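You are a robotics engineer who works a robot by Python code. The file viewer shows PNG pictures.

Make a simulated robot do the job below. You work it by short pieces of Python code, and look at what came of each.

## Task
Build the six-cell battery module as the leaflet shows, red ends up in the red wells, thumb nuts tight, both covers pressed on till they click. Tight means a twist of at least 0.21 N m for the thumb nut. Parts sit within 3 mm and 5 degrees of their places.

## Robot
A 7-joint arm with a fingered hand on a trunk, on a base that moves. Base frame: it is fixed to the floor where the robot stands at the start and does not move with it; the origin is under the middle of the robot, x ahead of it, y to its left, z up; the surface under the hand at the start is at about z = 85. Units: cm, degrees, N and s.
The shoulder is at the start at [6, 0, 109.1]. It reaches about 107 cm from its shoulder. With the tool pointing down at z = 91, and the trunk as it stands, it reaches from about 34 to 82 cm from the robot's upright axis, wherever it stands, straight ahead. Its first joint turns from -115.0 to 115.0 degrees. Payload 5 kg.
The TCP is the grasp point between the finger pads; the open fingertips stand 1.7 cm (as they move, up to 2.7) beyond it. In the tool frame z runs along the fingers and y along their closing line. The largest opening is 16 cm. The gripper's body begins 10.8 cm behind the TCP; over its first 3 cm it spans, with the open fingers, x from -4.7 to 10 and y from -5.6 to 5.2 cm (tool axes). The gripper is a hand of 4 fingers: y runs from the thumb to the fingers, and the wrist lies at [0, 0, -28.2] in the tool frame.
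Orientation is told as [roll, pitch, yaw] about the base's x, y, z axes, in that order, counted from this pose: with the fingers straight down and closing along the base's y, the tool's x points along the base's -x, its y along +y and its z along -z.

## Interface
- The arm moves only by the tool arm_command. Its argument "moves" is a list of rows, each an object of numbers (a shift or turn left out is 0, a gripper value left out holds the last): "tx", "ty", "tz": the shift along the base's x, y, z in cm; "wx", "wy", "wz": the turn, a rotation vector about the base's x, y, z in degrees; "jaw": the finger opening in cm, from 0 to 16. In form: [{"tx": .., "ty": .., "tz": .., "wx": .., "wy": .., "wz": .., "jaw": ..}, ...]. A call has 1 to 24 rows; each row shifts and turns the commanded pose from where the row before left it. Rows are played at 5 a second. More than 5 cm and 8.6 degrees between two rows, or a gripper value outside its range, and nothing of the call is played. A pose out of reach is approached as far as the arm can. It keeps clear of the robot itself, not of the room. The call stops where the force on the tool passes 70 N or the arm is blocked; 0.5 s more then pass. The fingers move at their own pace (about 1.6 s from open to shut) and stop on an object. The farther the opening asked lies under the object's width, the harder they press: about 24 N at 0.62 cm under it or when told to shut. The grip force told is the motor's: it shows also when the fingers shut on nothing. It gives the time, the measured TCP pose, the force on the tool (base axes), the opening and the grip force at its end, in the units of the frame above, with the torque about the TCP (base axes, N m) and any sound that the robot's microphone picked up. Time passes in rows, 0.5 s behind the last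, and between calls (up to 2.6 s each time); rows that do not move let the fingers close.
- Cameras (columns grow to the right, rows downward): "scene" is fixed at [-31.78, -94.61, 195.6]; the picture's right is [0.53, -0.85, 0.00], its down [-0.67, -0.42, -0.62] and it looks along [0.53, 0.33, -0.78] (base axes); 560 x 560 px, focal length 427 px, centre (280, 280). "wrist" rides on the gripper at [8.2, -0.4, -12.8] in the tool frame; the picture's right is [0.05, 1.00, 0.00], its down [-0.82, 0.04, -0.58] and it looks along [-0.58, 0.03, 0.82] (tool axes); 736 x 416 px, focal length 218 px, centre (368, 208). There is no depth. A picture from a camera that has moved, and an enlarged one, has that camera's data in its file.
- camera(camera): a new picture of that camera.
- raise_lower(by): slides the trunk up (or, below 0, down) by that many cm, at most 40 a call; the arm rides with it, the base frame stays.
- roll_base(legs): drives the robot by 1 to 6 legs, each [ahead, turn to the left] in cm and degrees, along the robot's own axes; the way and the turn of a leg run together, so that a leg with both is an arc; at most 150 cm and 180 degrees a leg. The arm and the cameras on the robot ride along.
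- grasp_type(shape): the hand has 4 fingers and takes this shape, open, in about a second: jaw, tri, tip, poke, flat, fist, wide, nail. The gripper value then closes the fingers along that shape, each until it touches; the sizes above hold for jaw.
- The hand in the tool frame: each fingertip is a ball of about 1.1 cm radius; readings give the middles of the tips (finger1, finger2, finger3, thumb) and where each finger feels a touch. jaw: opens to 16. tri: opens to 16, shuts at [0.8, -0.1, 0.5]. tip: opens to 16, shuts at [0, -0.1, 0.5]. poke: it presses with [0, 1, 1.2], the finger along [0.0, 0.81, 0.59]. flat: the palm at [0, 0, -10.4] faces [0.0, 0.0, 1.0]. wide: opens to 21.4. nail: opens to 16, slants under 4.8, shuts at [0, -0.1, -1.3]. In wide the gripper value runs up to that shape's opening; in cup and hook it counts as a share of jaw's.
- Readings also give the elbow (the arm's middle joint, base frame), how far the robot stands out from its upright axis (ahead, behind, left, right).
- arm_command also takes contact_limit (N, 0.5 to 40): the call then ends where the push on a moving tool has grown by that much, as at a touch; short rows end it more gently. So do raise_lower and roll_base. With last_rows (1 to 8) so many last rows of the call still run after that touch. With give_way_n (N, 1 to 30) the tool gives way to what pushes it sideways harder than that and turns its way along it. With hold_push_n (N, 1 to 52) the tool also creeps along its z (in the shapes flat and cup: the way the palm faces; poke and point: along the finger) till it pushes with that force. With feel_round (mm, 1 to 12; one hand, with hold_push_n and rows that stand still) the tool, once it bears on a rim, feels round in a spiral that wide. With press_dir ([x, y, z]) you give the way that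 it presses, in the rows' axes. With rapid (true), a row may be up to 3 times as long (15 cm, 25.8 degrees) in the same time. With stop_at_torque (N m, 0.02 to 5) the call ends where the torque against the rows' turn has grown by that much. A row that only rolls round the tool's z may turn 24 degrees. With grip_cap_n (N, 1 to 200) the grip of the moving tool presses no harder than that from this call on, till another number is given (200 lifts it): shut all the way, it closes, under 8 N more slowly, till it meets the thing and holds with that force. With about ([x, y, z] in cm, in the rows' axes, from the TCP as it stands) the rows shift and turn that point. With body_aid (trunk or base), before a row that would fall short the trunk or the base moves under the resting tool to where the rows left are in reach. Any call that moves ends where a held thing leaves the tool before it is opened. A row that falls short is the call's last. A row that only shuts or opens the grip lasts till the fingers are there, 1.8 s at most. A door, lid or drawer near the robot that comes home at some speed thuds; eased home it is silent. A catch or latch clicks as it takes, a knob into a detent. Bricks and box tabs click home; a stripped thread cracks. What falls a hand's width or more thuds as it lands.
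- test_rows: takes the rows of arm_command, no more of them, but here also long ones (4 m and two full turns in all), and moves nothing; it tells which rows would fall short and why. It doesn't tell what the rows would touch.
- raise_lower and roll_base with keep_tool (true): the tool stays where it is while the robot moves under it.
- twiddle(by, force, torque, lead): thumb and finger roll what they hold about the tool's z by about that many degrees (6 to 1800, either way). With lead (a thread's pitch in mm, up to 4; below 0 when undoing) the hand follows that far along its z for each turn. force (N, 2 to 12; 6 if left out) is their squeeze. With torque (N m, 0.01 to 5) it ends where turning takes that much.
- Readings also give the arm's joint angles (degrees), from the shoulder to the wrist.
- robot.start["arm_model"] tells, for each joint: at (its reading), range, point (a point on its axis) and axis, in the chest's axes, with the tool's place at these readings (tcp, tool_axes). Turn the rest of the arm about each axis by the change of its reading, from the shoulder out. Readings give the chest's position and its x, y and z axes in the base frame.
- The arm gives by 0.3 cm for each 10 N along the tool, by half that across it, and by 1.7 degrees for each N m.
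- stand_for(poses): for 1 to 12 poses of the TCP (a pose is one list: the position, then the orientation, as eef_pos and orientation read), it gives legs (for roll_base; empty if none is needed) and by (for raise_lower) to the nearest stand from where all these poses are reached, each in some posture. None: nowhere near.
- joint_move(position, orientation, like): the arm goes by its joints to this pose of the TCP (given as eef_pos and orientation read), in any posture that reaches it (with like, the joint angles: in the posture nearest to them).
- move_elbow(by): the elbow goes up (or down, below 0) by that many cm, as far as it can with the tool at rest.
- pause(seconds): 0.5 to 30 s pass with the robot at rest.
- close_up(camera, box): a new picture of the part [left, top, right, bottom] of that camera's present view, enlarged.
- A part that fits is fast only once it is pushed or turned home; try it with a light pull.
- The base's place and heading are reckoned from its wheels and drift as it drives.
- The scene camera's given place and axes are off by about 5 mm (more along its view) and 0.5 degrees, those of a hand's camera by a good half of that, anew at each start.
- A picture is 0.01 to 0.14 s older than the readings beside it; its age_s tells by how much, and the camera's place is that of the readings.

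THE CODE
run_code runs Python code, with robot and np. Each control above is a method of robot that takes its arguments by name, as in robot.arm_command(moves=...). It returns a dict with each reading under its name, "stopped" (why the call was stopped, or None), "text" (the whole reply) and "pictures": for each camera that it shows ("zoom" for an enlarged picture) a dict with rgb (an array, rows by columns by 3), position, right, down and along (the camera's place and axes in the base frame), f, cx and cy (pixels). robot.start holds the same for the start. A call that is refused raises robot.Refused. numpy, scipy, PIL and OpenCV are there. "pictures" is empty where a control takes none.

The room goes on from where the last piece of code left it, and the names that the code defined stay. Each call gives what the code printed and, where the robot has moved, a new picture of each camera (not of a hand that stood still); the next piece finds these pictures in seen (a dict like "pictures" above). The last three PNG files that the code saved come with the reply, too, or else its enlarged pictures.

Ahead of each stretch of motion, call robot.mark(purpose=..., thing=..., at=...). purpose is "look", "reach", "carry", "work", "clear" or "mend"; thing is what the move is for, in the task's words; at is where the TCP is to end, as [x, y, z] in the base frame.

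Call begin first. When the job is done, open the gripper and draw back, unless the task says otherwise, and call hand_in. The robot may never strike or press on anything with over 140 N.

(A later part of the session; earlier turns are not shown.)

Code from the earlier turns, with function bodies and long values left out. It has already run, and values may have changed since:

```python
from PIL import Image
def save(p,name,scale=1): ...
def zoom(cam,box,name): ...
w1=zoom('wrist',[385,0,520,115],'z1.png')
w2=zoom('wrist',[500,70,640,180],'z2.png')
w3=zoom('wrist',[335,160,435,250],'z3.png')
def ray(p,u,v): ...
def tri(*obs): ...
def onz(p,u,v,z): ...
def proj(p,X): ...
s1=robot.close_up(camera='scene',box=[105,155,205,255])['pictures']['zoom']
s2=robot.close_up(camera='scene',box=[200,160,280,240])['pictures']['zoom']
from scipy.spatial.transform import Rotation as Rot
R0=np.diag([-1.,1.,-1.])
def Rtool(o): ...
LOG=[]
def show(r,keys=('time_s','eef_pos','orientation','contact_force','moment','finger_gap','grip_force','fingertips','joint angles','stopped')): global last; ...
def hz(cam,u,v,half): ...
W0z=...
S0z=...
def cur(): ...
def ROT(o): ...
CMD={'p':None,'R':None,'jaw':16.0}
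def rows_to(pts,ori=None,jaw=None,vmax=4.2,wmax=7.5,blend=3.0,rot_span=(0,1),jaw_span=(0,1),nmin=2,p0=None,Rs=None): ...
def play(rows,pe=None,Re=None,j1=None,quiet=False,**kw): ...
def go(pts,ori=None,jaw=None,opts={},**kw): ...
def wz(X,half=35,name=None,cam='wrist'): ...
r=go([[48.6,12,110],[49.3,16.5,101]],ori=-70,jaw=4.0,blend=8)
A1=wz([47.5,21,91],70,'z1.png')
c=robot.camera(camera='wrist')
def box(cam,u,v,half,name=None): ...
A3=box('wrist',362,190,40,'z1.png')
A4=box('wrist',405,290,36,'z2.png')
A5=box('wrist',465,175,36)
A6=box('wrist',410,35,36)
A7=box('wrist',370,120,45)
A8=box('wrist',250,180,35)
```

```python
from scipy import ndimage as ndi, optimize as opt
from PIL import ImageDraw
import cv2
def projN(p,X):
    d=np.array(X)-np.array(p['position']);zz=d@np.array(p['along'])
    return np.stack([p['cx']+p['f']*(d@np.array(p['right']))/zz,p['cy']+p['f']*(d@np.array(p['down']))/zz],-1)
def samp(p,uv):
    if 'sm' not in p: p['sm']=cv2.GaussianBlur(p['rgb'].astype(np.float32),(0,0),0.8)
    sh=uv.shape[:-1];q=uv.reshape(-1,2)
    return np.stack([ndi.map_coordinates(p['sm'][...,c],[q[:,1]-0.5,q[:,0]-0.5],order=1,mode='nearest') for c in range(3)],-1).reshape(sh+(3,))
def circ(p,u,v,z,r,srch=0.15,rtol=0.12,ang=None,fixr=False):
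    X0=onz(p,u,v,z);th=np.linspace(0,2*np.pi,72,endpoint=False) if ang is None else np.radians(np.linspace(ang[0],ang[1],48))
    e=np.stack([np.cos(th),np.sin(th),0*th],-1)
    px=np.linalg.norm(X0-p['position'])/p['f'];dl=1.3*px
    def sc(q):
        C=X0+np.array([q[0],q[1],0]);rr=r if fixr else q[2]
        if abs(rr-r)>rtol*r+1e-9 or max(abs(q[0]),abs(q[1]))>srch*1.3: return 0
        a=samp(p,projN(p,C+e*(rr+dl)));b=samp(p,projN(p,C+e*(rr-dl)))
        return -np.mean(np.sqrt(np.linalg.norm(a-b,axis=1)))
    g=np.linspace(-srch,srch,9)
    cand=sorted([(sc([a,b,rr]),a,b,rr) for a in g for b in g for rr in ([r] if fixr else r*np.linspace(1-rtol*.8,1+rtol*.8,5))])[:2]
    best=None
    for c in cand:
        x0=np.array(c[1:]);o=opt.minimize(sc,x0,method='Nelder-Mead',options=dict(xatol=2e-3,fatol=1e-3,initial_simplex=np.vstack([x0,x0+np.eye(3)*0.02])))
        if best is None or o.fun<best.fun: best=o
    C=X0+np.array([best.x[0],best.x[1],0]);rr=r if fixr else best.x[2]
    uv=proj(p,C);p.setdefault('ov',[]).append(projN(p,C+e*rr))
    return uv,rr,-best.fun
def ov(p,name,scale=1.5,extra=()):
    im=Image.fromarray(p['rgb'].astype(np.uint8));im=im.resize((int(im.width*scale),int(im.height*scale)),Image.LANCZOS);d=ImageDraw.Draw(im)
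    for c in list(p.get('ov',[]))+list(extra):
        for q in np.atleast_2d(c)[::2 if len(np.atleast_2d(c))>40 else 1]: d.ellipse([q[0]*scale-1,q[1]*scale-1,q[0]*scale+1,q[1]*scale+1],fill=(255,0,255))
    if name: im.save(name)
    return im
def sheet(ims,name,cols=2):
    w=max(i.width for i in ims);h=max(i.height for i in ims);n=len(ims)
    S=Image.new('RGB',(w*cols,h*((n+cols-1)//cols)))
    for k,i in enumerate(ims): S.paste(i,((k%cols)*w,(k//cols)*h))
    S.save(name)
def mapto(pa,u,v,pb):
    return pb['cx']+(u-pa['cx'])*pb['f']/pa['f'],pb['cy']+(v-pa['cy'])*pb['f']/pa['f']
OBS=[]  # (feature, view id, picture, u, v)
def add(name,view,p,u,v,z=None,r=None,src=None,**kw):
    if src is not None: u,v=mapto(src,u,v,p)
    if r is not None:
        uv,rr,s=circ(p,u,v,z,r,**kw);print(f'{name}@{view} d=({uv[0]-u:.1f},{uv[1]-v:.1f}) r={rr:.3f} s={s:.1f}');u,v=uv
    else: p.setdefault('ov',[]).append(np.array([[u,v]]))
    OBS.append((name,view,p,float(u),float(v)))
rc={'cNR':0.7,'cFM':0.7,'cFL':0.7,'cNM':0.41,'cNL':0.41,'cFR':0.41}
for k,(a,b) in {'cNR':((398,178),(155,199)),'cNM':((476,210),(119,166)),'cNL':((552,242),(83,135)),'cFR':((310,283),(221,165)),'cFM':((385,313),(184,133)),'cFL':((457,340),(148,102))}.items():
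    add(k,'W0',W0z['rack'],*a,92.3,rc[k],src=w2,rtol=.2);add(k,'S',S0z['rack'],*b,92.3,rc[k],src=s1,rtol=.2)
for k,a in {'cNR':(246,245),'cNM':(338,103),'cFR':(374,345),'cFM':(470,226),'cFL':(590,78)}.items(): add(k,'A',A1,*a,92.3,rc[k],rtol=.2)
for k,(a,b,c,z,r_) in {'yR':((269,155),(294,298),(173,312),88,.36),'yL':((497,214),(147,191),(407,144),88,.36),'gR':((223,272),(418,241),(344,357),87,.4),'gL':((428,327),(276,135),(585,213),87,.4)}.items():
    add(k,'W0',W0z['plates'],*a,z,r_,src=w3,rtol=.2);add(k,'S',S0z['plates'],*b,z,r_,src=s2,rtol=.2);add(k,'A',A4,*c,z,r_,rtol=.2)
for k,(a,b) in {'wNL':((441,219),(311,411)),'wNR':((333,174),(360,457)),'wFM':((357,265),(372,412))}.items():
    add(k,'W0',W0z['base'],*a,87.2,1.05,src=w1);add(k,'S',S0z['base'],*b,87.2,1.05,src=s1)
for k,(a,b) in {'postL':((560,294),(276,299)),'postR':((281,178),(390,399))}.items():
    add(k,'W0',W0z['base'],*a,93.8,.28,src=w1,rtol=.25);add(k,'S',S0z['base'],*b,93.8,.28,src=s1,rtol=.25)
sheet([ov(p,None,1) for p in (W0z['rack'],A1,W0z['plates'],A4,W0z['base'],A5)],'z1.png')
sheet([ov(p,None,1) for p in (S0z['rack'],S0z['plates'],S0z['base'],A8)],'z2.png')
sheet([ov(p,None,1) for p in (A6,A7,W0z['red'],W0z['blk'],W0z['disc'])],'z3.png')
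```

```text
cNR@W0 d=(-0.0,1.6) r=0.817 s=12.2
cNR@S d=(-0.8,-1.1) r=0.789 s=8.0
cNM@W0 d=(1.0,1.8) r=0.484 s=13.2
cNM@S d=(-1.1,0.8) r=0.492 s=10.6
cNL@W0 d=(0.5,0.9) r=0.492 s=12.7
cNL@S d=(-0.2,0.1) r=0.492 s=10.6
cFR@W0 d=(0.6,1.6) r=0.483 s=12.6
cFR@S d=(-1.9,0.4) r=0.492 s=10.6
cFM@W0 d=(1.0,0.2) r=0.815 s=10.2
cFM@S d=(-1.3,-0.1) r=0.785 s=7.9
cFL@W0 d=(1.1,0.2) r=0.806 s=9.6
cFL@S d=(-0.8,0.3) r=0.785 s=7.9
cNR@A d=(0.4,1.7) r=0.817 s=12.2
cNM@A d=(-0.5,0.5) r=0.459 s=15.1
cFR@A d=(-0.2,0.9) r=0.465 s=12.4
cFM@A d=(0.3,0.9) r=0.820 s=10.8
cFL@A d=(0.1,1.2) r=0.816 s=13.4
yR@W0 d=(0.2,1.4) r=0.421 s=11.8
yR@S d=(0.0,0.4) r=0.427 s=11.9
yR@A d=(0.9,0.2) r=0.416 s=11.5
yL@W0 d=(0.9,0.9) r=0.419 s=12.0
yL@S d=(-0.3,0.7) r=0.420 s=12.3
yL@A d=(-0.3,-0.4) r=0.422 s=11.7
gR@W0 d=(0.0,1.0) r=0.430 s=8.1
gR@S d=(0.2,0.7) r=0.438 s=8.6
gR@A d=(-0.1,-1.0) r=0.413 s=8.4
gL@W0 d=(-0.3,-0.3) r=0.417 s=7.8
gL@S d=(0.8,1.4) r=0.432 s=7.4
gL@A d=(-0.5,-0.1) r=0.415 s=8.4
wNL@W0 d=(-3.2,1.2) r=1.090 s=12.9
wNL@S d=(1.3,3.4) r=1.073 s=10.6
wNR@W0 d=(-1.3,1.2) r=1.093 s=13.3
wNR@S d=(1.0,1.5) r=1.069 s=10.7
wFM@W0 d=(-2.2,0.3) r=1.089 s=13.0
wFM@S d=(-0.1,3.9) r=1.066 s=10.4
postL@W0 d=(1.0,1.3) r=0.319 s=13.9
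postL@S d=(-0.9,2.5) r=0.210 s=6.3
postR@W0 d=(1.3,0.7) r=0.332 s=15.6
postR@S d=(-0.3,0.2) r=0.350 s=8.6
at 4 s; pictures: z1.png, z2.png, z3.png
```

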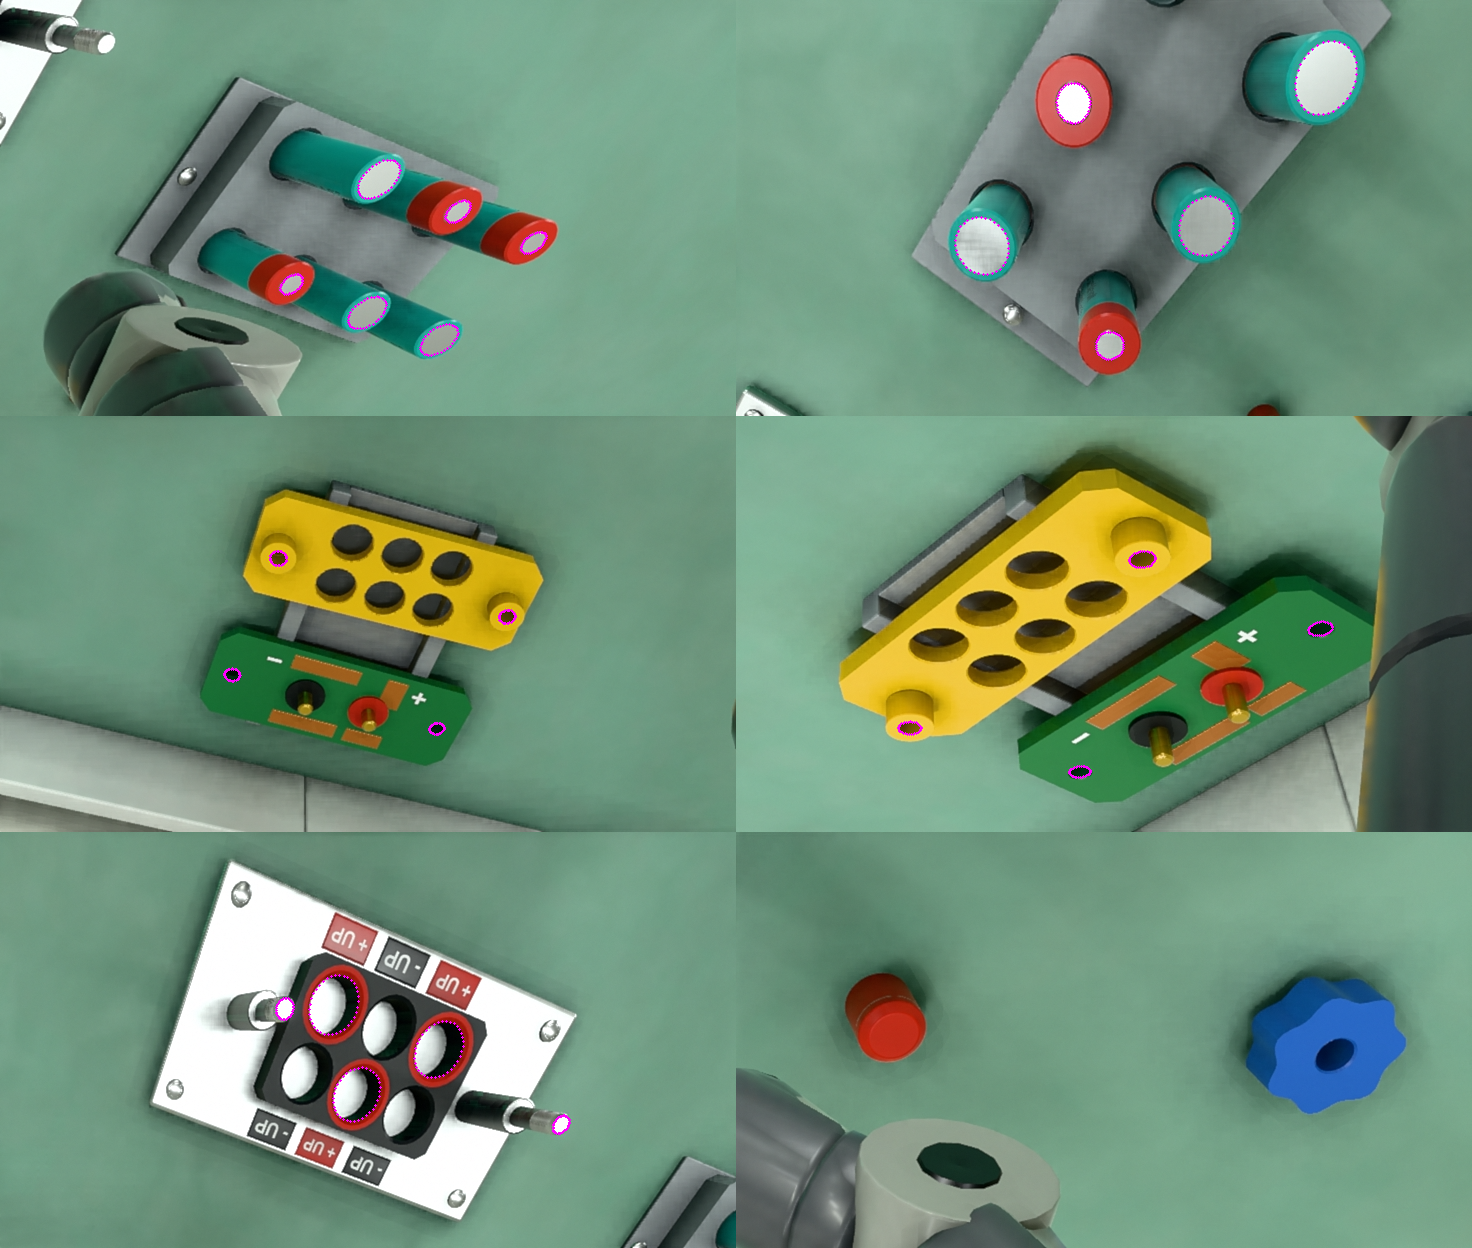

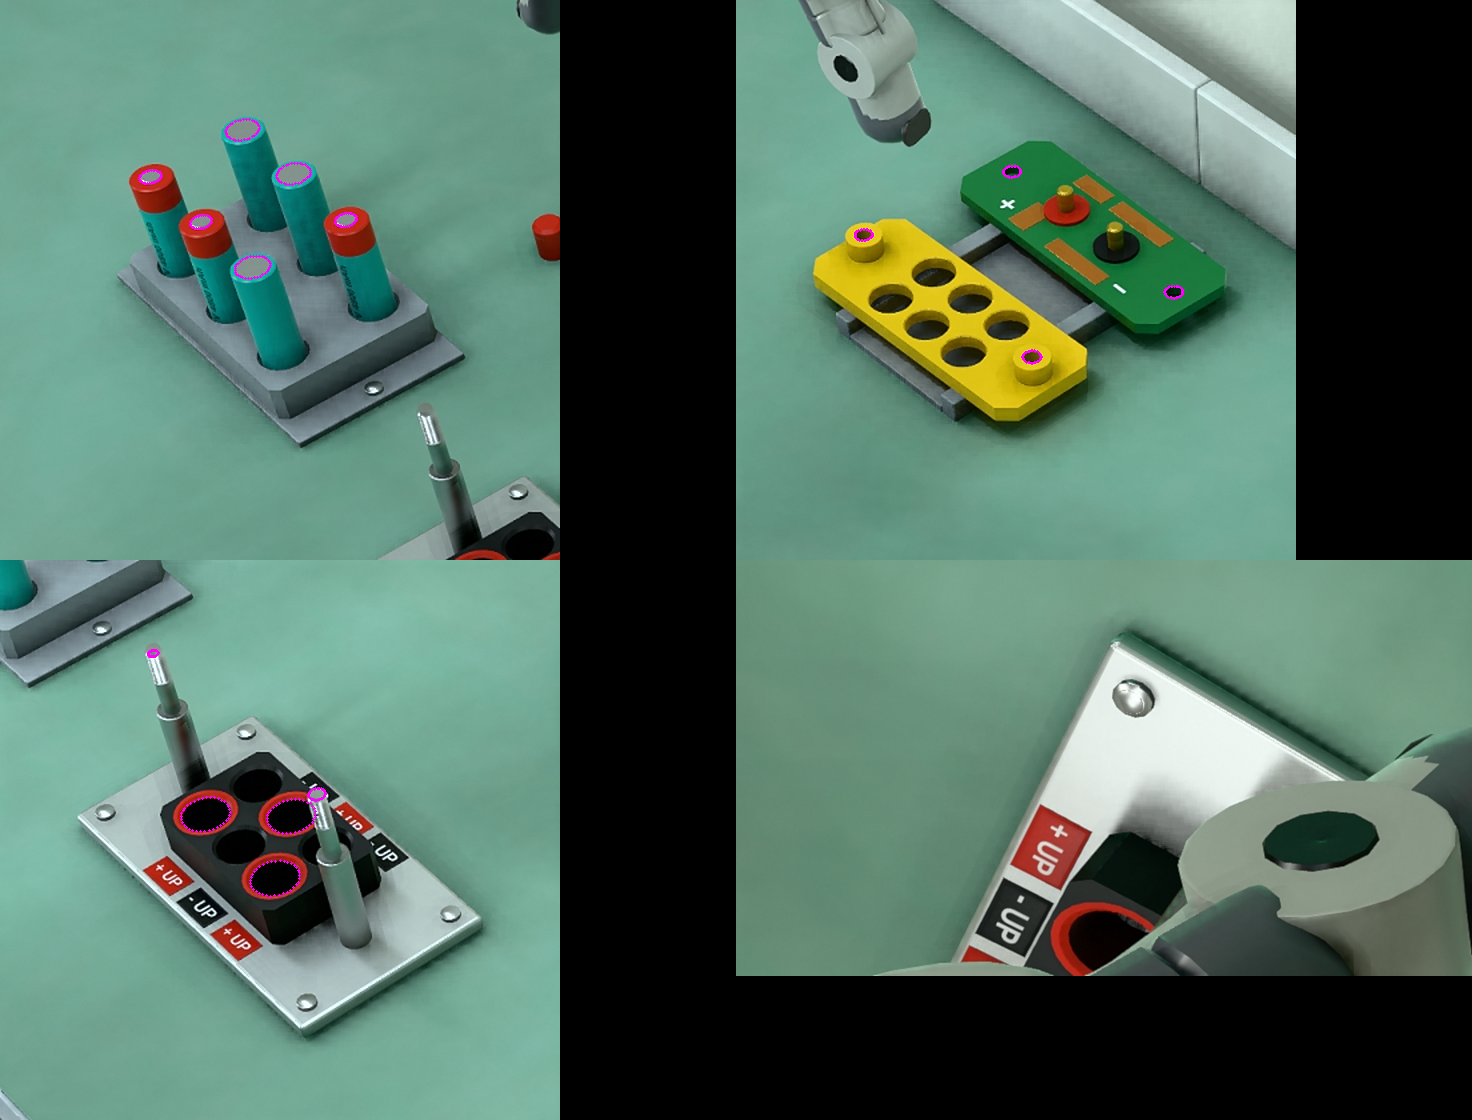

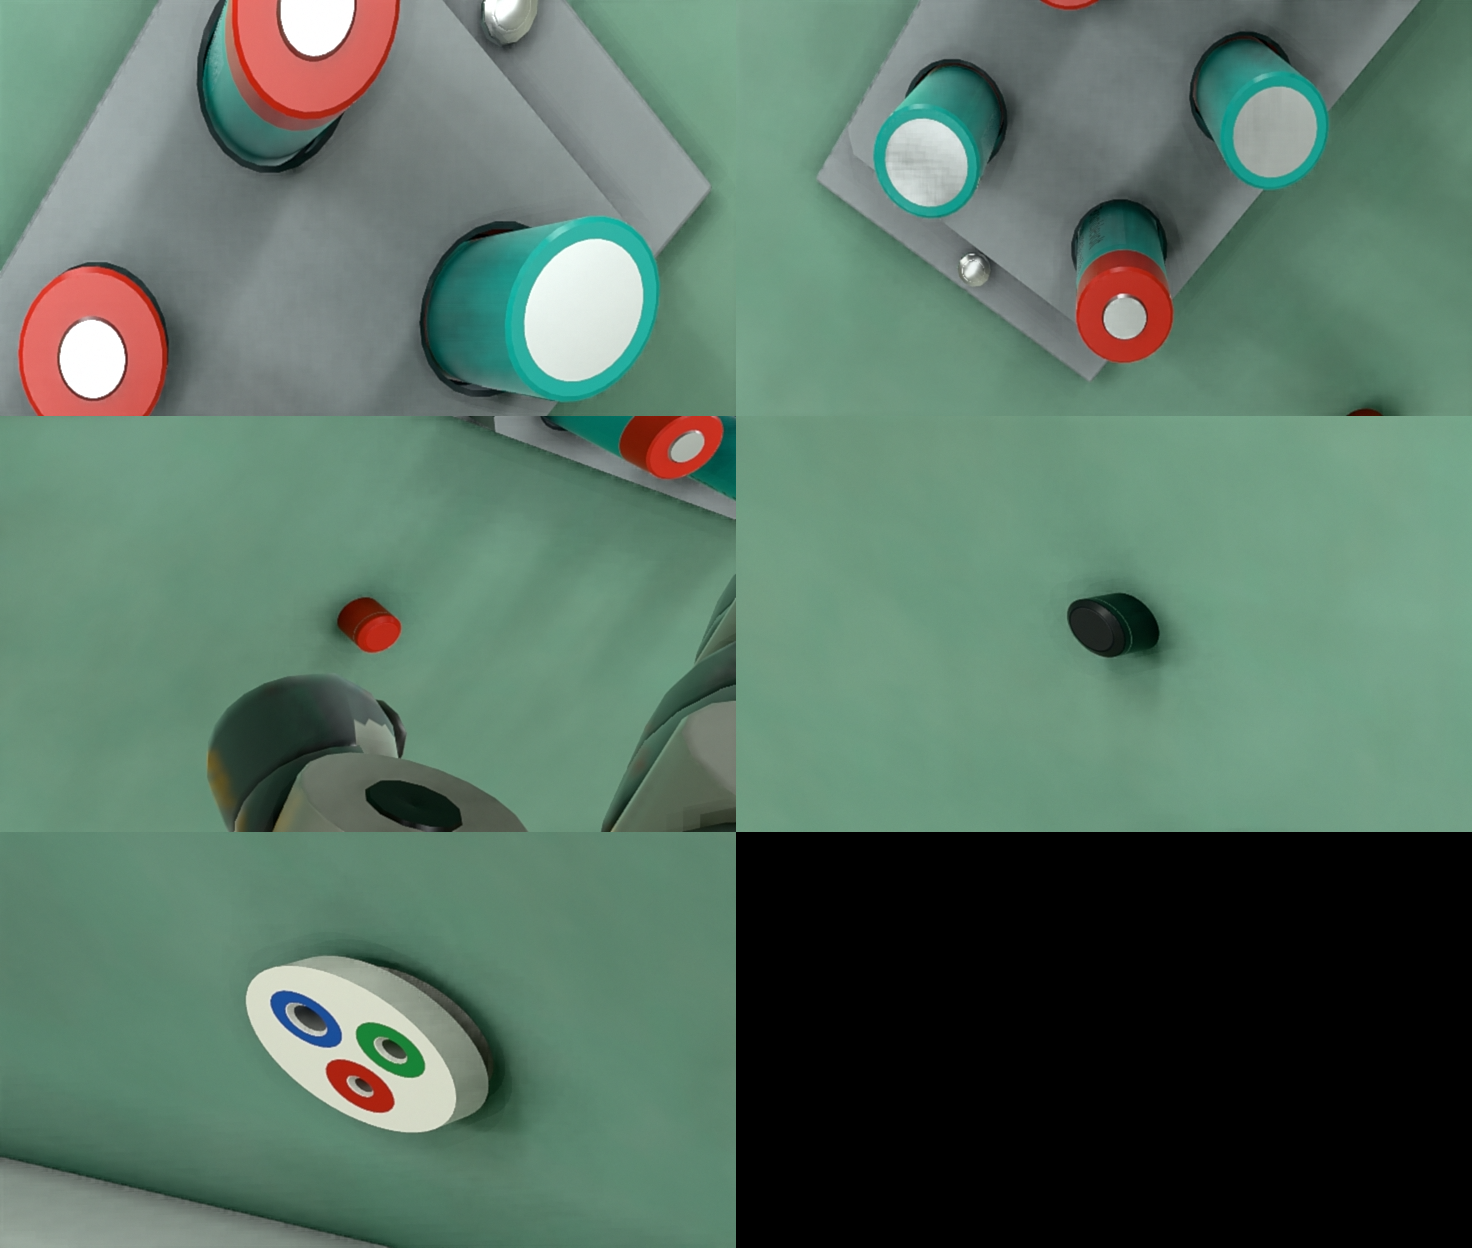

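```python
OBS=[o for o in OBS if not(o[0]=='postL' and o[1]=='S')]
add('postL','S',S0z['base'],153.5,90.5)
for k,(a,b) in {'dB':((306,187),(292,296)),'dG':((390,218),(253,258)),'dR':((360,254),(311,255))}.items():
    add(k,'W0',W0z['disc'],*a,87,.9,rtol=.2);add(k,'S',S0z['disc'],*b,87,.9,rtol=.2)
Sn=box('scene',175,178,25);Sn2=box('scene',365,381,25)
add('nutL','A',A5,599,222,86.5,.42,rtol=.2);add('nutL','S',Sn,*mapto(c if False else zoom('scene',[155,158,195,198],'z3.png'),335,147,Sn),86.5,.42,rtol=.2)
add('scrNL','A',A8,397,137);add('scrNL','W0',W0z['base'],549,198);add('scrNL','S',S0z['base'],105,251.5)
add('redc','A',A5,155,200,87,.62,rtol=.2);add('redc','W0',W0z['red'],379,216,87,.62,rtol=.2)
GROUP={'cNR':'cg','cFM':'cg','cFL':'cg','cNM':'cr','cNL':'cr','cFR':'cr','yR':'y','yL':'y','gR':'g','gL':'g','wNL':'w','wNR':'w','wFM':'w','wNM':'w','wFL':'w','wFR':'w','postL':'p','postR':'p','dB':'d','dG':'d','dR':'d'}
def camaxes(p):
    return np.array([p['right'],p['down'],p['along']],float).T
CAL={'wrist':np.zeros(6),'scene':np.zeros(6)}
def corr(p,cal=None,dv=None):
    cam=p.get('cam') or ('scene' if p['position'][2]>180 else 'wrist')
    q=(CAL if cal is None else cal)[cam]
    A=camaxes(p);pos=np.array(p['position'])+A@q[:3];A2=A@Rot.from_rotvec(q[3:],degrees=True).as_matrix()
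    if dv is not None: pos=pos+dv[:3];A2=Rot.from_rotvec(dv[3:],degrees=True).as_matrix()@A2
    o=dict(p);o.update(position=pos,right=A2[:,0],down=A2[:,1],along=A2[:,2]);o['ov']=[];return o
def bundle(OBS,sp=0.03,sr=0.05,extra=None,verbose=True):
    names=sorted({o[0] for o in OBS});views=sorted({o[1] for o in OBS if o[1]!='S'})
    X0=[]
    for n in names:
        ob=[(corr(o[2]),o[3],o[4]) for o in OBS if o[0]==n]
        X0.append(tri(*ob)[0] if len(ob)>1 else onz(*ob[0],88))
    x0=np.r_[CAL['wrist'],CAL['scene'],np.zeros(6*len(views)),np.ravel(X0)]
    def unpack(x):
        return {'wrist':x[:6],'scene':x[6:12]},dict(zip(views,x[12:12+6*len(views)].reshape(-1,6))),dict(zip(names,x[12+6*len(views):].reshape(-1,3)))
    def res(x):
        cal,dv,X=unpack(x);R=[];cache={}
        for n,v,p,u,vv in OBS:
            if id(p) not in cache: cache[id(p)]=corr(p,cal,dv.get(v))
            R+=list((proj(cache[id(p)],X[n])-[u,vv])/0.6)
        R+=list(cal['wrist']/[.3,.3,.3,.3,.3,.3])+list(cal['scene']/[.5,.5,1,.5,.5,.5])
        for v in views: R+=list(dv[v]/[sp,sp,sp,sr,sr,sr])
        for g in set(GROUP.values()):
            zs=[X[n][2] for n in names if GROUP.get(n)==g]
            if len(zs)>1: R+=list((np.array(zs)-np.mean(zs))/0.015)
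        if extra: R+=list(extra(cal,X))
        return np.array(R)
    o=opt.least_squares(res,x0,loss='soft_l1',f_scale=2)
    cal,dv,X=unpack(o.x);cov=np.linalg.pinv(o.jac.T@o.jac);sd=np.sqrt(np.diag(cov))
    CAL.update(cal)
    if verbose:
        print('cost',o.cost,'wrist',cal['wrist'],'sd',sd[:6]);print('scene',cal['scene'],'sd',sd[6:12])
        for v in views: print(v,dv[v])
        rr=res(o.x)[:2*len(OBS)].reshape(-1,2)*0.6
        for i,n in enumerate(names): print(n,X[n],'sd',sd[12+6*len(views)+3*i:][:3],[ (ob[1],round(float(np.linalg.norm(e)),1)) for ob,e in zip(OBS,rr) if ob[0]==n])
    return X,dv
X,DV=bundle(OBS)
print(np.linalg.norm(X['postL']-X['postR']),np.linalg.norm(X['yL']-X['yR']),np.linalg.norm(X['gL']-X['gR']),np.linalg.norm(X['wNL']-X['wNR']))
```

```text
dB@W0 d=(0.7,0.7) r=0.965 s=15.1
dB@S d=(0.3,0.4) r=0.974 s=14.5
dG@W0 d=(0.7,0.4) r=0.966 s=15.3
dG@S d=(0.7,0.7) r=0.975 s=14.6
dR@W0 d=(0.3,0.4) r=0.962 s=15.6
dR@S d=(-0.1,0.3) r=0.972 s=15.1
nutL@A d=(-0.2,1.1) r=0.437 s=10.2
nutL@S d=(0.5,-0.1) r=0.429 s=9.2
redc@A d=(1.1,-0.1) r=0.744 s=6.8
redc@W0 d=(0.4,2.5) r=0.744 s=8.7
cost 14.103355052313594 wrist [ 0.06  0.08  0.03 -0.06  0.17 -0.06] sd [0.11 0.18 0.25 0.09 0.11 0.15]
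scene [-0.18 -0.01  0.3   0.2  -0.39  0.23] sd [0.39 0.33 0.46 0.1  0.11 0.15]
A [ 0.   -0.   -0.01  0.    0.    0.04]
W0 [-0.    0.    0.01  0.01 -0.   -0.04]
cFL [51.74 26.34 92.54] sd [0.11 0.12 0.3 ] [('W0', 0.2), ('S', 0.2), ('A', 0.0)]
cFM [50.56 21.88 92.54] sd [0.1  0.11 0.3 ] [('W0', 0.1), ('S', 0.1), ('A', 0.1)]
cFR [49.38 17.42 92.51] sd [0.1  0.1  0.29] [('W0', 0.4), ('S', 0.5), ('A', 0.3)]
cNL [46.87 27.62 92.5 ] sd [0.12 0.14 0.29] [('W0', 0.2), ('S', 0.3)]
cNM [45.71 23.16 92.51] sd [0.11 0.12 0.29] [('W0', 0.4), ('S', 0.5), ('A', 0.2)]
cNR [44.54 18.69 92.54] sd [0.11 0.11 0.29] [('W0', 0.2), ('S', 0.2), ('A', 0.1)]
dB [ 54.79 -73.22  87.25] sd [0.23 0.2  0.31] [('W0', 0.1), ('S', 0.1)]
dG [ 55.73 -71.08  87.25] sd [0.22 0.2  0.31] [('W0', 0.0), ('S', 0.0)]
dR [ 57.11 -72.97  87.25] sd [0.22 0.2  0.31] [('W0', 0.0), ('S', 0.0)]
gL [76.04 -6.95 86.9 ] sd [0.08 0.06 0.31] [('W0', 0.3), ('S', 0.3), ('A', 0.1)]
gR [ 72.67 -18.9   86.89] sd [0.09 0.07 0.31] [('W0', 0.3), ('S', 0.2), ('A', 0.0)]
nutL [68.92 18.5  86.83] sd [0.09 0.09 0.31] [('A', 0.1), ('S', 0.1)]
postL [39.93  3.19 94.59] sd [0.1  0.11 0.29] [('W0', 0.8), ('S', 1.0)]
postR [36.78 -8.85 94.6 ] sd [0.11 0.11 0.29] [('W0', 0.5), ('S', 0.8)]
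redc [58.84 14.82 86.75] sd [0.08 0.09 0.3 ] [('A', 0.0), ('W0', 0.1)]
scrNL [36.68  5.86 86.  ] sd [0.12 0.12 0.3 ] [('A', 0.5), ('W0', 1.3), ('S', 1.5)]
wFM [39.65 -3.23 87.99] sd [0.11 0.1  0.3 ] [('W0', 0.5), ('S', 0.5)]
wNL [37.73  0.09 87.99] sd [0.11 0.11 0.3 ] [('W0', 0.7), ('S', 0.8)]
wNR [36.35 -5.17 87.99] sd [0.12 0.11 0.3 ] [('W0', 0.3), ('S', 0.4)]
yL [67.11 -4.59 88.14] sd [0.07 0.06 0.31] [('W0', 0.2), ('S', 0.1), ('A', 0.1)]
yR [ 64.15 -16.65  88.14] sd [0.09 0.06 0.31] [('W0', 0.2), ('S', 0.2), ('A', 0.1)]
12.443029889755923 12.419657234121066 12.421785632490288 5.432494629609231
at 4 s; pictures: z3.png
```

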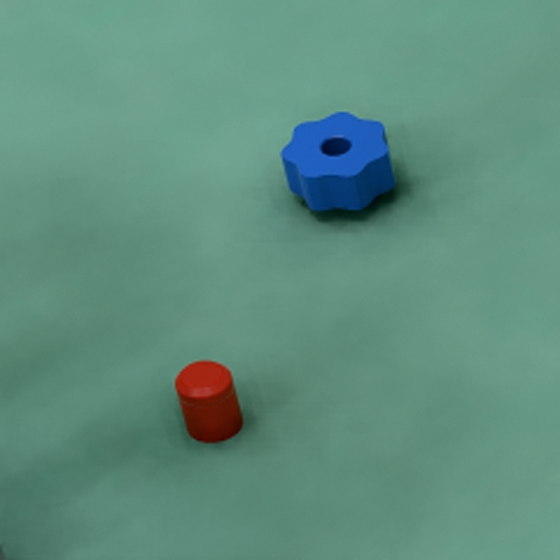

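```python
a=corr(A7);uv=proj(a,X['cNR']);print('cell r',circ(a,*uv,92.45,1.05,ang=(200,380))[1:])
a=corr(A1);uv=proj(a,X['cNM']);print('cell r',circ(a,*uv,92.35,1.05)[1:])
b=corr(W0z['base'])
for k in ('wNL','wNR','wFM'):
    uv=proj(b,X[k]);q=circ(b,*uv,87.99,1.35);print(k,'outer',onz(b,*q[0],87.99),q[1:])
C=(X['postL']+X['postR'])/2;U=(X['postL']-X['postR']);U[2]=0;U/=np.linalg.norm(U);V=np.array([U[1],-U[0],0])
print(C,U,np.degrees(np.arctan2(U[0],U[1])))
for k in ('wNL','wNR','wFM'): print(k,(X[k]-C)@U,(X[k]-C)@V)
for k,(u,v) in {'wNM':(0,-1.35),'wFL':(2.7,1.35),'wFR':(-2.7,1.35)}.items():
    P=C+U*u+V*v;P[2]=87.95;q=circ(b,*proj(b,P),87.95,1.15,ang=(120,260),fixr=False);print(k,P,onz(b,*q[0],87.95),q[1:])
# hand geometry in tool frame
def totool(p):
    Rt=Rtool(p['ori']);o=dict(p);o['position']=Rt.T@(np.array(p['position'])-p['tcp'])
    for k in('right','down','along'): o[k]=Rt.T@np.array(p[k])
    return o
Wa=dict(seen['wrist']);Wa.update(tcp=A1['tcp'],ori=A1['ori'],cam='wrist');Wt=totool(corr(Wa))
print(Wt['position'],Wt['right'],Wt['down'],Wt['along'])
def onx(p,u,v,x):
    o,d=ray(p,u,v);return o+d*(x-o[0])/d[0]
for n,uv in {'fDIP':(440,196),'fPIP':(491,240),'tDIP':(286,191),'tPIP':(212,231)}.items(): print(n,[onx(Wt,*uv,x) for x in (1.0,1.2,1.4)])
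t3=totool(corr(A3));th=np.linspace(0,2*np.pi,60)
def ball(p,c,r=1.1):
    d=np.array(c)-p['position'];L=np.linalg.norm(d);d/=L;a=np.cross(d,[1,0,0.1]);a/=np.linalg.norm(a);b=np.cross(d,a)
    rr=r*np.sqrt(1-(r/L)**2);cc=np.array(c)-d*r*r/L
    return projN(p,cc+rr*(np.outer(np.cos(th),a)+np.outer(np.sin(th),b)))
ov(t3,'z1.png',1.5,[ball(t3,[0,3.1,.55]),ball(t3,[0,-3.3,.35])])
ov(b,'z2.png',2)
```

```text
cell r (np.float64(1.0390329729073877), np.float64(8.389676094055176))
cell r (np.float64(1.0502856564249334), np.float64(9.724742889404297))
wNL outer [37.73  0.13 87.99] (np.float64(1.434066288034329), np.float64(10.51894760131836))
wNR outer [36.27 -4.97 87.99] (np.float64(1.2748194303471858), np.float64(10.78220272064209))
wFM outer [39.56 -3.03 87.99] (np.float64(1.2851582944449396), np.float64(10.505746841430664))
[38.36 -2.83 94.59] [0.25 0.97 0.  ] 14.655876140626296
wNL 2.664729896029702 -1.3478210453622315
wNR -2.767762510281197 -1.3520047862557034
wFM -0.06043543360657366 1.3471078943354236
wNM [37.05 -2.49 87.95] [37.03 -2.43 87.95] (np.float64(1.182923395536493), np.float64(11.55024242401123))
wFL [40.35 -0.56 87.95] [40.37 -0.48 87.95] (np.float64(1.203794312628601), np.float64(11.314051628112793))
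wFR [38.98 -5.79 87.95] [39.01 -5.73 87.95] (np.float64(1.212054584008348), np.float64(12.196890830993652))
[  8.1   -0.32 -12.84] [ 0.05  1.   -0.  ] [-0.82  0.04 -0.58] [-0.58  0.03  0.82]
fDIP [array([ 1.  ,  4.63, -1.15]), array([ 1.2 ,  4.49, -1.48]), array([ 1.4 ,  4.35, -1.81])]
fPIP [array([ 1.  ,  6.07, -5.07]), array([ 1.2 ,  5.89, -5.29]), array([ 1.4 ,  5.71, -5.51])]
tDIP [array([ 1.  , -4.97, -1.34]), array([ 1.2 , -4.84, -1.66]), array([ 1.4 , -4.71, -1.99])]
tPIP [array([ 1.  , -7.23, -5.16]), array([ 1.2 , -7.04, -5.38]), array([ 1.4 , -6.84, -5.6 ])]
at 4 s; pictures: z1.png, z2.png
```

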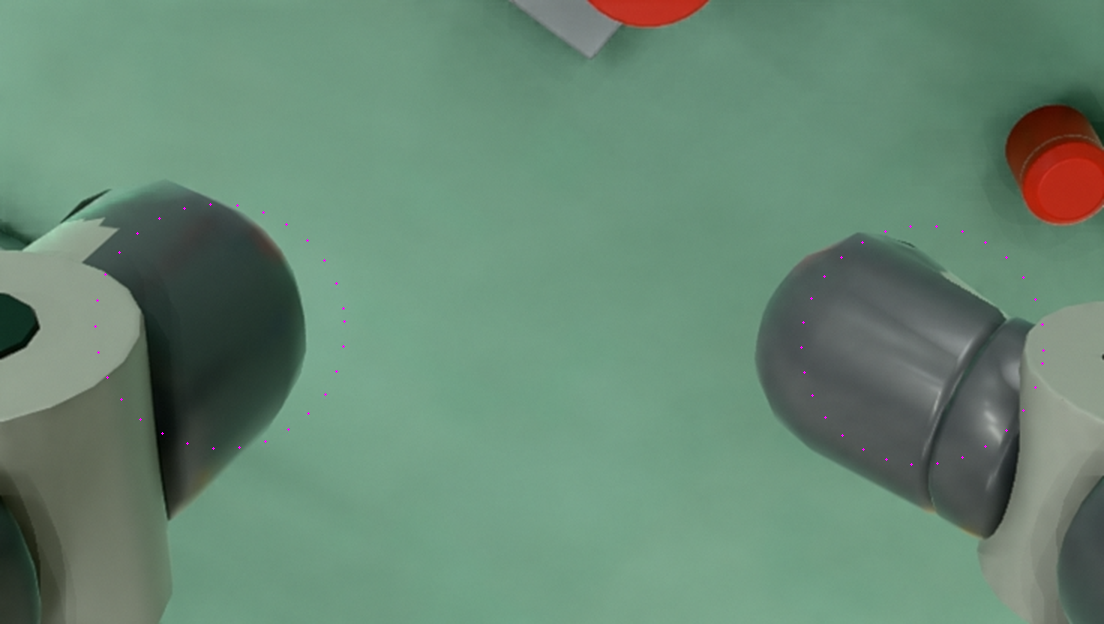

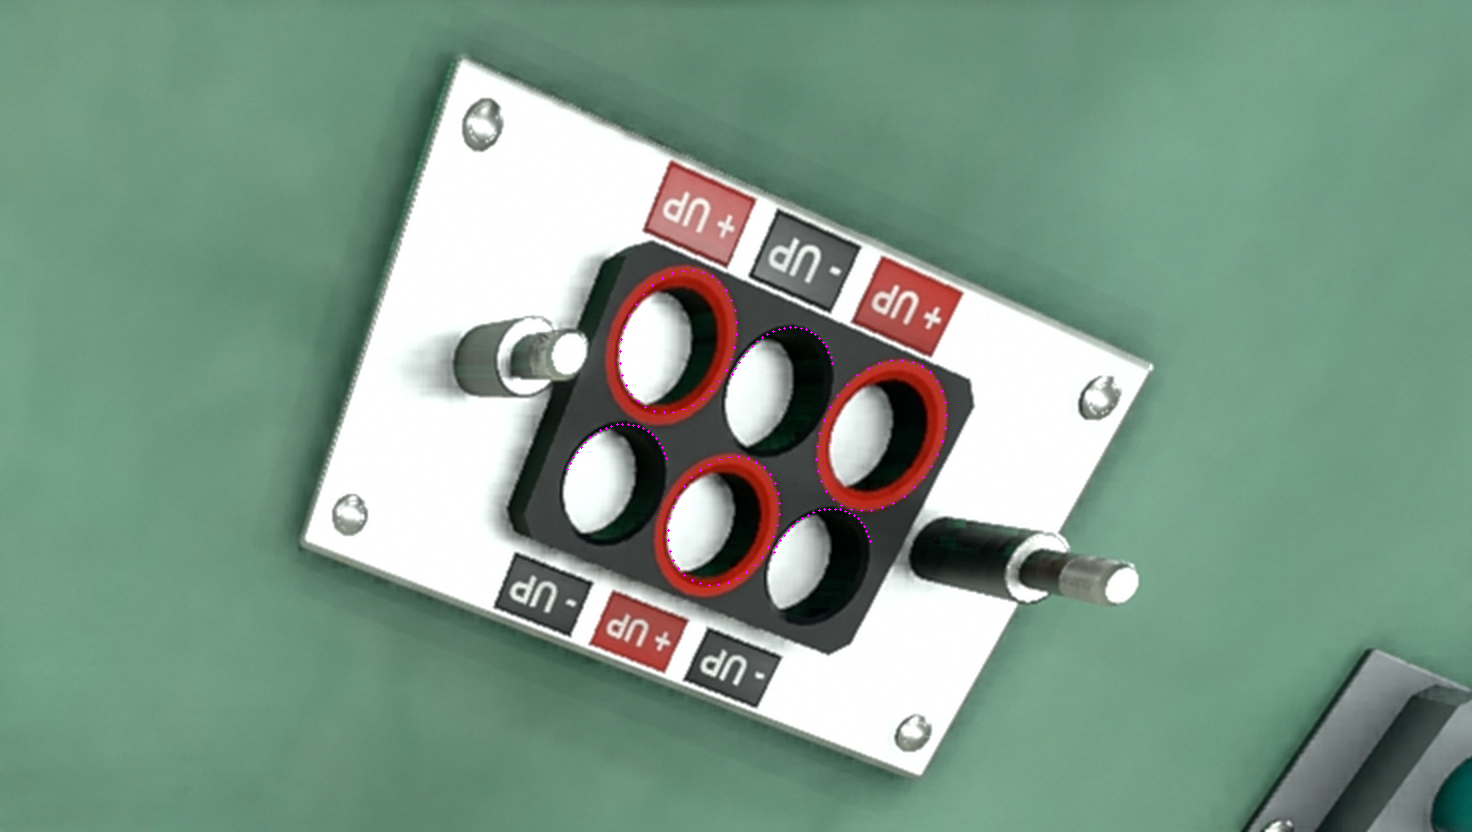

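```python
def go(pts,ori=None,jaw=None,opts={},**kw):
    pc,Rc=cur()
    rows,pe,Re,j1=rows_to(pts,ori,jaw,p0=pc,Rs=Rc,**kw)
    r=play(rows,pe,Re,j1,**opts)
    print('   err',np.array(r['eef_pos'])-pe)
    return r
def tipsw():
    return np.array(last['eef_pos'])+np.array(last['fingertips'])@Rtool(last['orientation']).T
def tcp_for(P,ori,off):
    return np.array(P,float)-ROT(ori).as_matrix()@R0@np.array(off,float)
tg=tcp_for([*X['cFR'][:2],91.55],-70,[0,-0.25,0.45])
r=go([tg+[0,0,3.5],tg],ori=-70,jaw=3.5,vmax=2.2,blend=2.5,jaw_span=(0,.5))
print(tipsw())
B1=box('wrist',362,165,60,'z1.png')
Sb=wz(tg,30,'z2.png',cam='scene')
```

```text
time_s: 5.8; eef_pos: [49.86, 17.63, 92.04]; orientation: [-0.3, 0.0, -70.2]; contact_force: [0.2, 0.1, -0.7]; moment: [0.03, -0.02, 0.0]; finger_gap: 3.57; grip_force: 0.1; fingertips: [[2.99, 12.56, -1.46], [-0.07, 2.85, 0.64], [-3.04, 12.46, -1.48], [0.04, -3.0, 0.4]]; joint angles: [-9.3, 19.3, 14.6, 114.8, -21.1, 54.7, -6.6]; stopped: None
   err [0.25 0.12 0.04]
[[60.67 24.7  93.43]
 [52.56 18.53 91.39]
 [62.62 18.99 93.45]
 [47.02 16.65 91.66]]
at 6 s; pictures: scene, wrist, z1.png, z2.png
```

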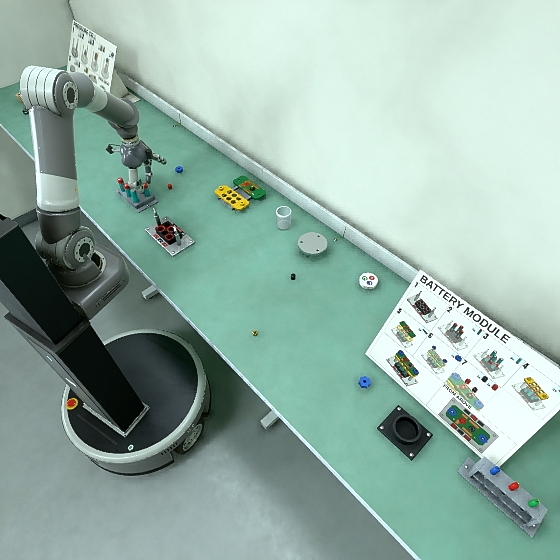

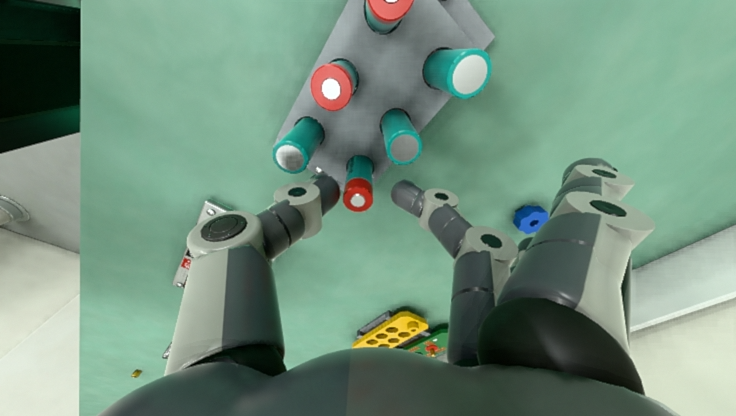

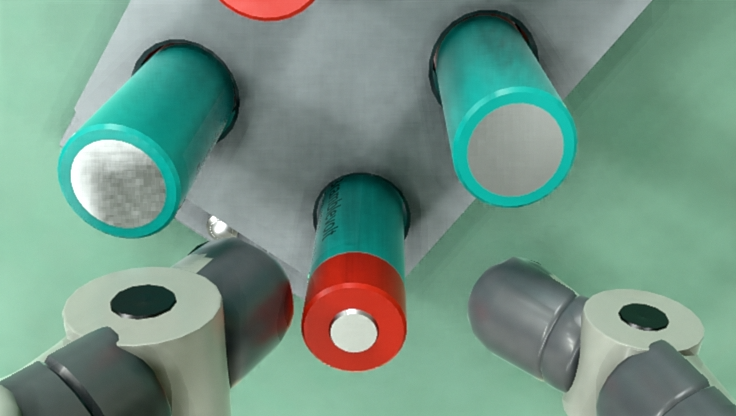

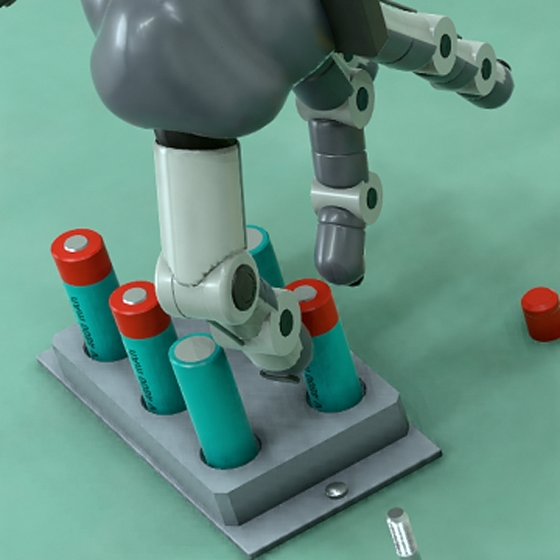

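```python
CMD['p']=tg+np.array([49.3,16.5,101])-np.array([48.98,16.33,100.96]);CMD['R']=ROT(-70)*ROT([0.2,0,-69.7]).inv()*ROT(-70)
print(CMD['p'],CMD['R'].as_euler('xyz',degrees=True))
RAD={'cNR':.81,'cFM':.81,'cFL':.81,'cNM':.47,'cNL':.47,'cFR':.47,'yR':.42,'yL':.42,'gR':.42,'gL':.42,'nutL':.43,'postL':.32,'postR':.32}
def auto(name,view,half=35,r=None,**kw):
    p=robot.camera(camera='wrist')['pictures']['wrist'];p['cam']='wrist'
    z=box('wrist',*proj(corr(p),X[name]),half);zc=corr(z)
    u,v=proj(zc,X[name]);uv,rr,s=circ(zc,u,v,X[name][2],r or RAD[name],**kw)
    print(f'{name}@{view} d=({uv[0]-u:.1f},{uv[1]-v:.1f}) -> {onz(zc,*uv,X[name][2])-X[name]} r={rr:.3f} s={s:.1f}')
    OBS.append((name,view,z,float(uv[0]),float(uv[1])));return zc
ims=[ov(auto(n,'B',srch=.25),None,1) for n in ('cFR','cNR','cFM','cNM','cFL','nutL')]
sheet(ims,'z1.png')
X,DV=bundle(OBS)
```

```text
[49.93 17.68 92.04] [ -0.2  -0.  -70.3]
cFR@B d=(-5.9,1.6) -> [-0.05 -0.05  0.  ] r=0.455 s=12.6
cNR@B d=(-7.5,-0.5) -> [-0.07 -0.03  0.  ] r=0.803 s=10.8
cFM@B d=(-8.1,-1.1) -> [-0.08 -0.02  0.  ] r=0.804 s=8.8
cNM@B d=(-8.8,0.6) -> [-0.07 -0.03  0.  ] r=0.455 s=16.1
cFL@B d=(-11.0,-1.7) -> [-0.09 -0.03  0.  ] r=0.801 s=12.4
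nutL@B d=(-5.5,-1.9) -> [-0.13 -0.01  0.  ] r=0.428 s=10.9
cost 17.20818169445765 wrist [ 0.06  0.07  0.03 -0.01  0.17 -0.05] sd [0.11 0.17 0.24 0.09 0.11 0.14]
scene [-0.14 -0.08  0.24  0.14 -0.41  0.26] sd [0.38 0.31 0.37 0.09 0.11 0.14]
A [-0.02 -0.01 -0.01 -0.02  0.04  0.06]
B [ 0.02  0.01  0.    0.02 -0.03 -0.01]
W0 [-0.    0.    0.01  0.01 -0.   -0.03]
cFL [51.69 26.35 92.51] sd [0.1  0.1  0.28] [('W0', 0.3), ('S', 0.3), ('A', 0.3), ('B', 0.2)]
cFM [50.51 21.89 92.52] sd [0.09 0.1  0.28] [('W0', 0.2), ('S', 0.2), ('A', 0.1), ('B', 0.1)]
cFR [49.34 17.42 92.51] sd [0.09 0.09 0.28] [('W0', 0.4), ('S', 0.9), ('A', 0.3), ('B', 0.3)]
cNL [46.82 27.62 92.5 ] sd [0.11 0.12 0.28] [('W0', 0.3), ('S', 0.3)]
cNM [45.66 23.16 92.5 ] sd [0.1  0.11 0.28] [('W0', 0.3), ('S', 0.6), ('A', 0.1), ('B', 0.1)]
cNR [44.49 18.7  92.52] sd [0.1  0.1  0.28] [('W0', 0.3), ('S', 0.1), ('A', 0.1), ('B', 0.1)]
dB [ 54.74 -73.23  87.21] sd [0.22 0.15 0.3 ] [('W0', 0.1), ('S', 0.1)]
dG [ 55.69 -71.09  87.21] sd [0.21 0.14 0.3 ] [('W0', 0.0), ('S', 0.0)]
dR [ 57.07 -72.99  87.21] sd [0.22 0.15 0.3 ] [('W0', 0.0), ('S', 0.0)]
gL [76.   -6.94 86.84] sd [0.07 0.06 0.3 ] [('W0', 0.3), ('S', 0.3), ('A', 0.1)]
gR [ 72.63 -18.9   86.84] sd [0.09 0.06 0.3 ] [('W0', 0.2), ('S', 0.2), ('A', 0.0)]
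nutL [68.88 18.51 86.78] sd [0.08 0.07 0.29] [('A', 0.1), ('S', 0.2), ('B', 0.1)]
postL [39.89  3.19 94.58] sd [0.09 0.11 0.28] [('W0', 0.8), ('S', 1.0)]
postR [36.74 -8.85 94.59] sd [0.09 0.11 0.28] [('W0', 0.5), ('S', 0.8)]
redc [58.79 14.83 86.72] sd [0.08 0.08 0.29] [('A', 0.0), ('W0', 0.1)]
scrNL [36.63  5.87 85.99] sd [0.1  0.12 0.28] [('A', 0.4), ('W0', 1.3), ('S', 1.4)]
wFM [39.59 -3.23 87.98] sd [0.09 0.1  0.29] [('W0', 0.5), ('S', 0.5)]
wNL [37.68  0.09 87.98] sd [0.09 0.11 0.29] [('W0', 0.7), ('S', 0.8)]
wNR [36.3  -5.16 87.98] sd [0.1  0.11 0.29] [('W0', 0.3), ('S', 0.4)]
yL [67.07 -4.58 88.1 ] sd [0.07 0.05 0.29] [('W0', 0.2), ('S', 0.1), ('A', 0.1)]
yR [ 64.11 -16.65  88.09] sd [0.08 0.06 0.29] [('W0', 0.2), ('S', 0.2), ('A', 0.1)]
at 6 s; pictures: z1.png
```

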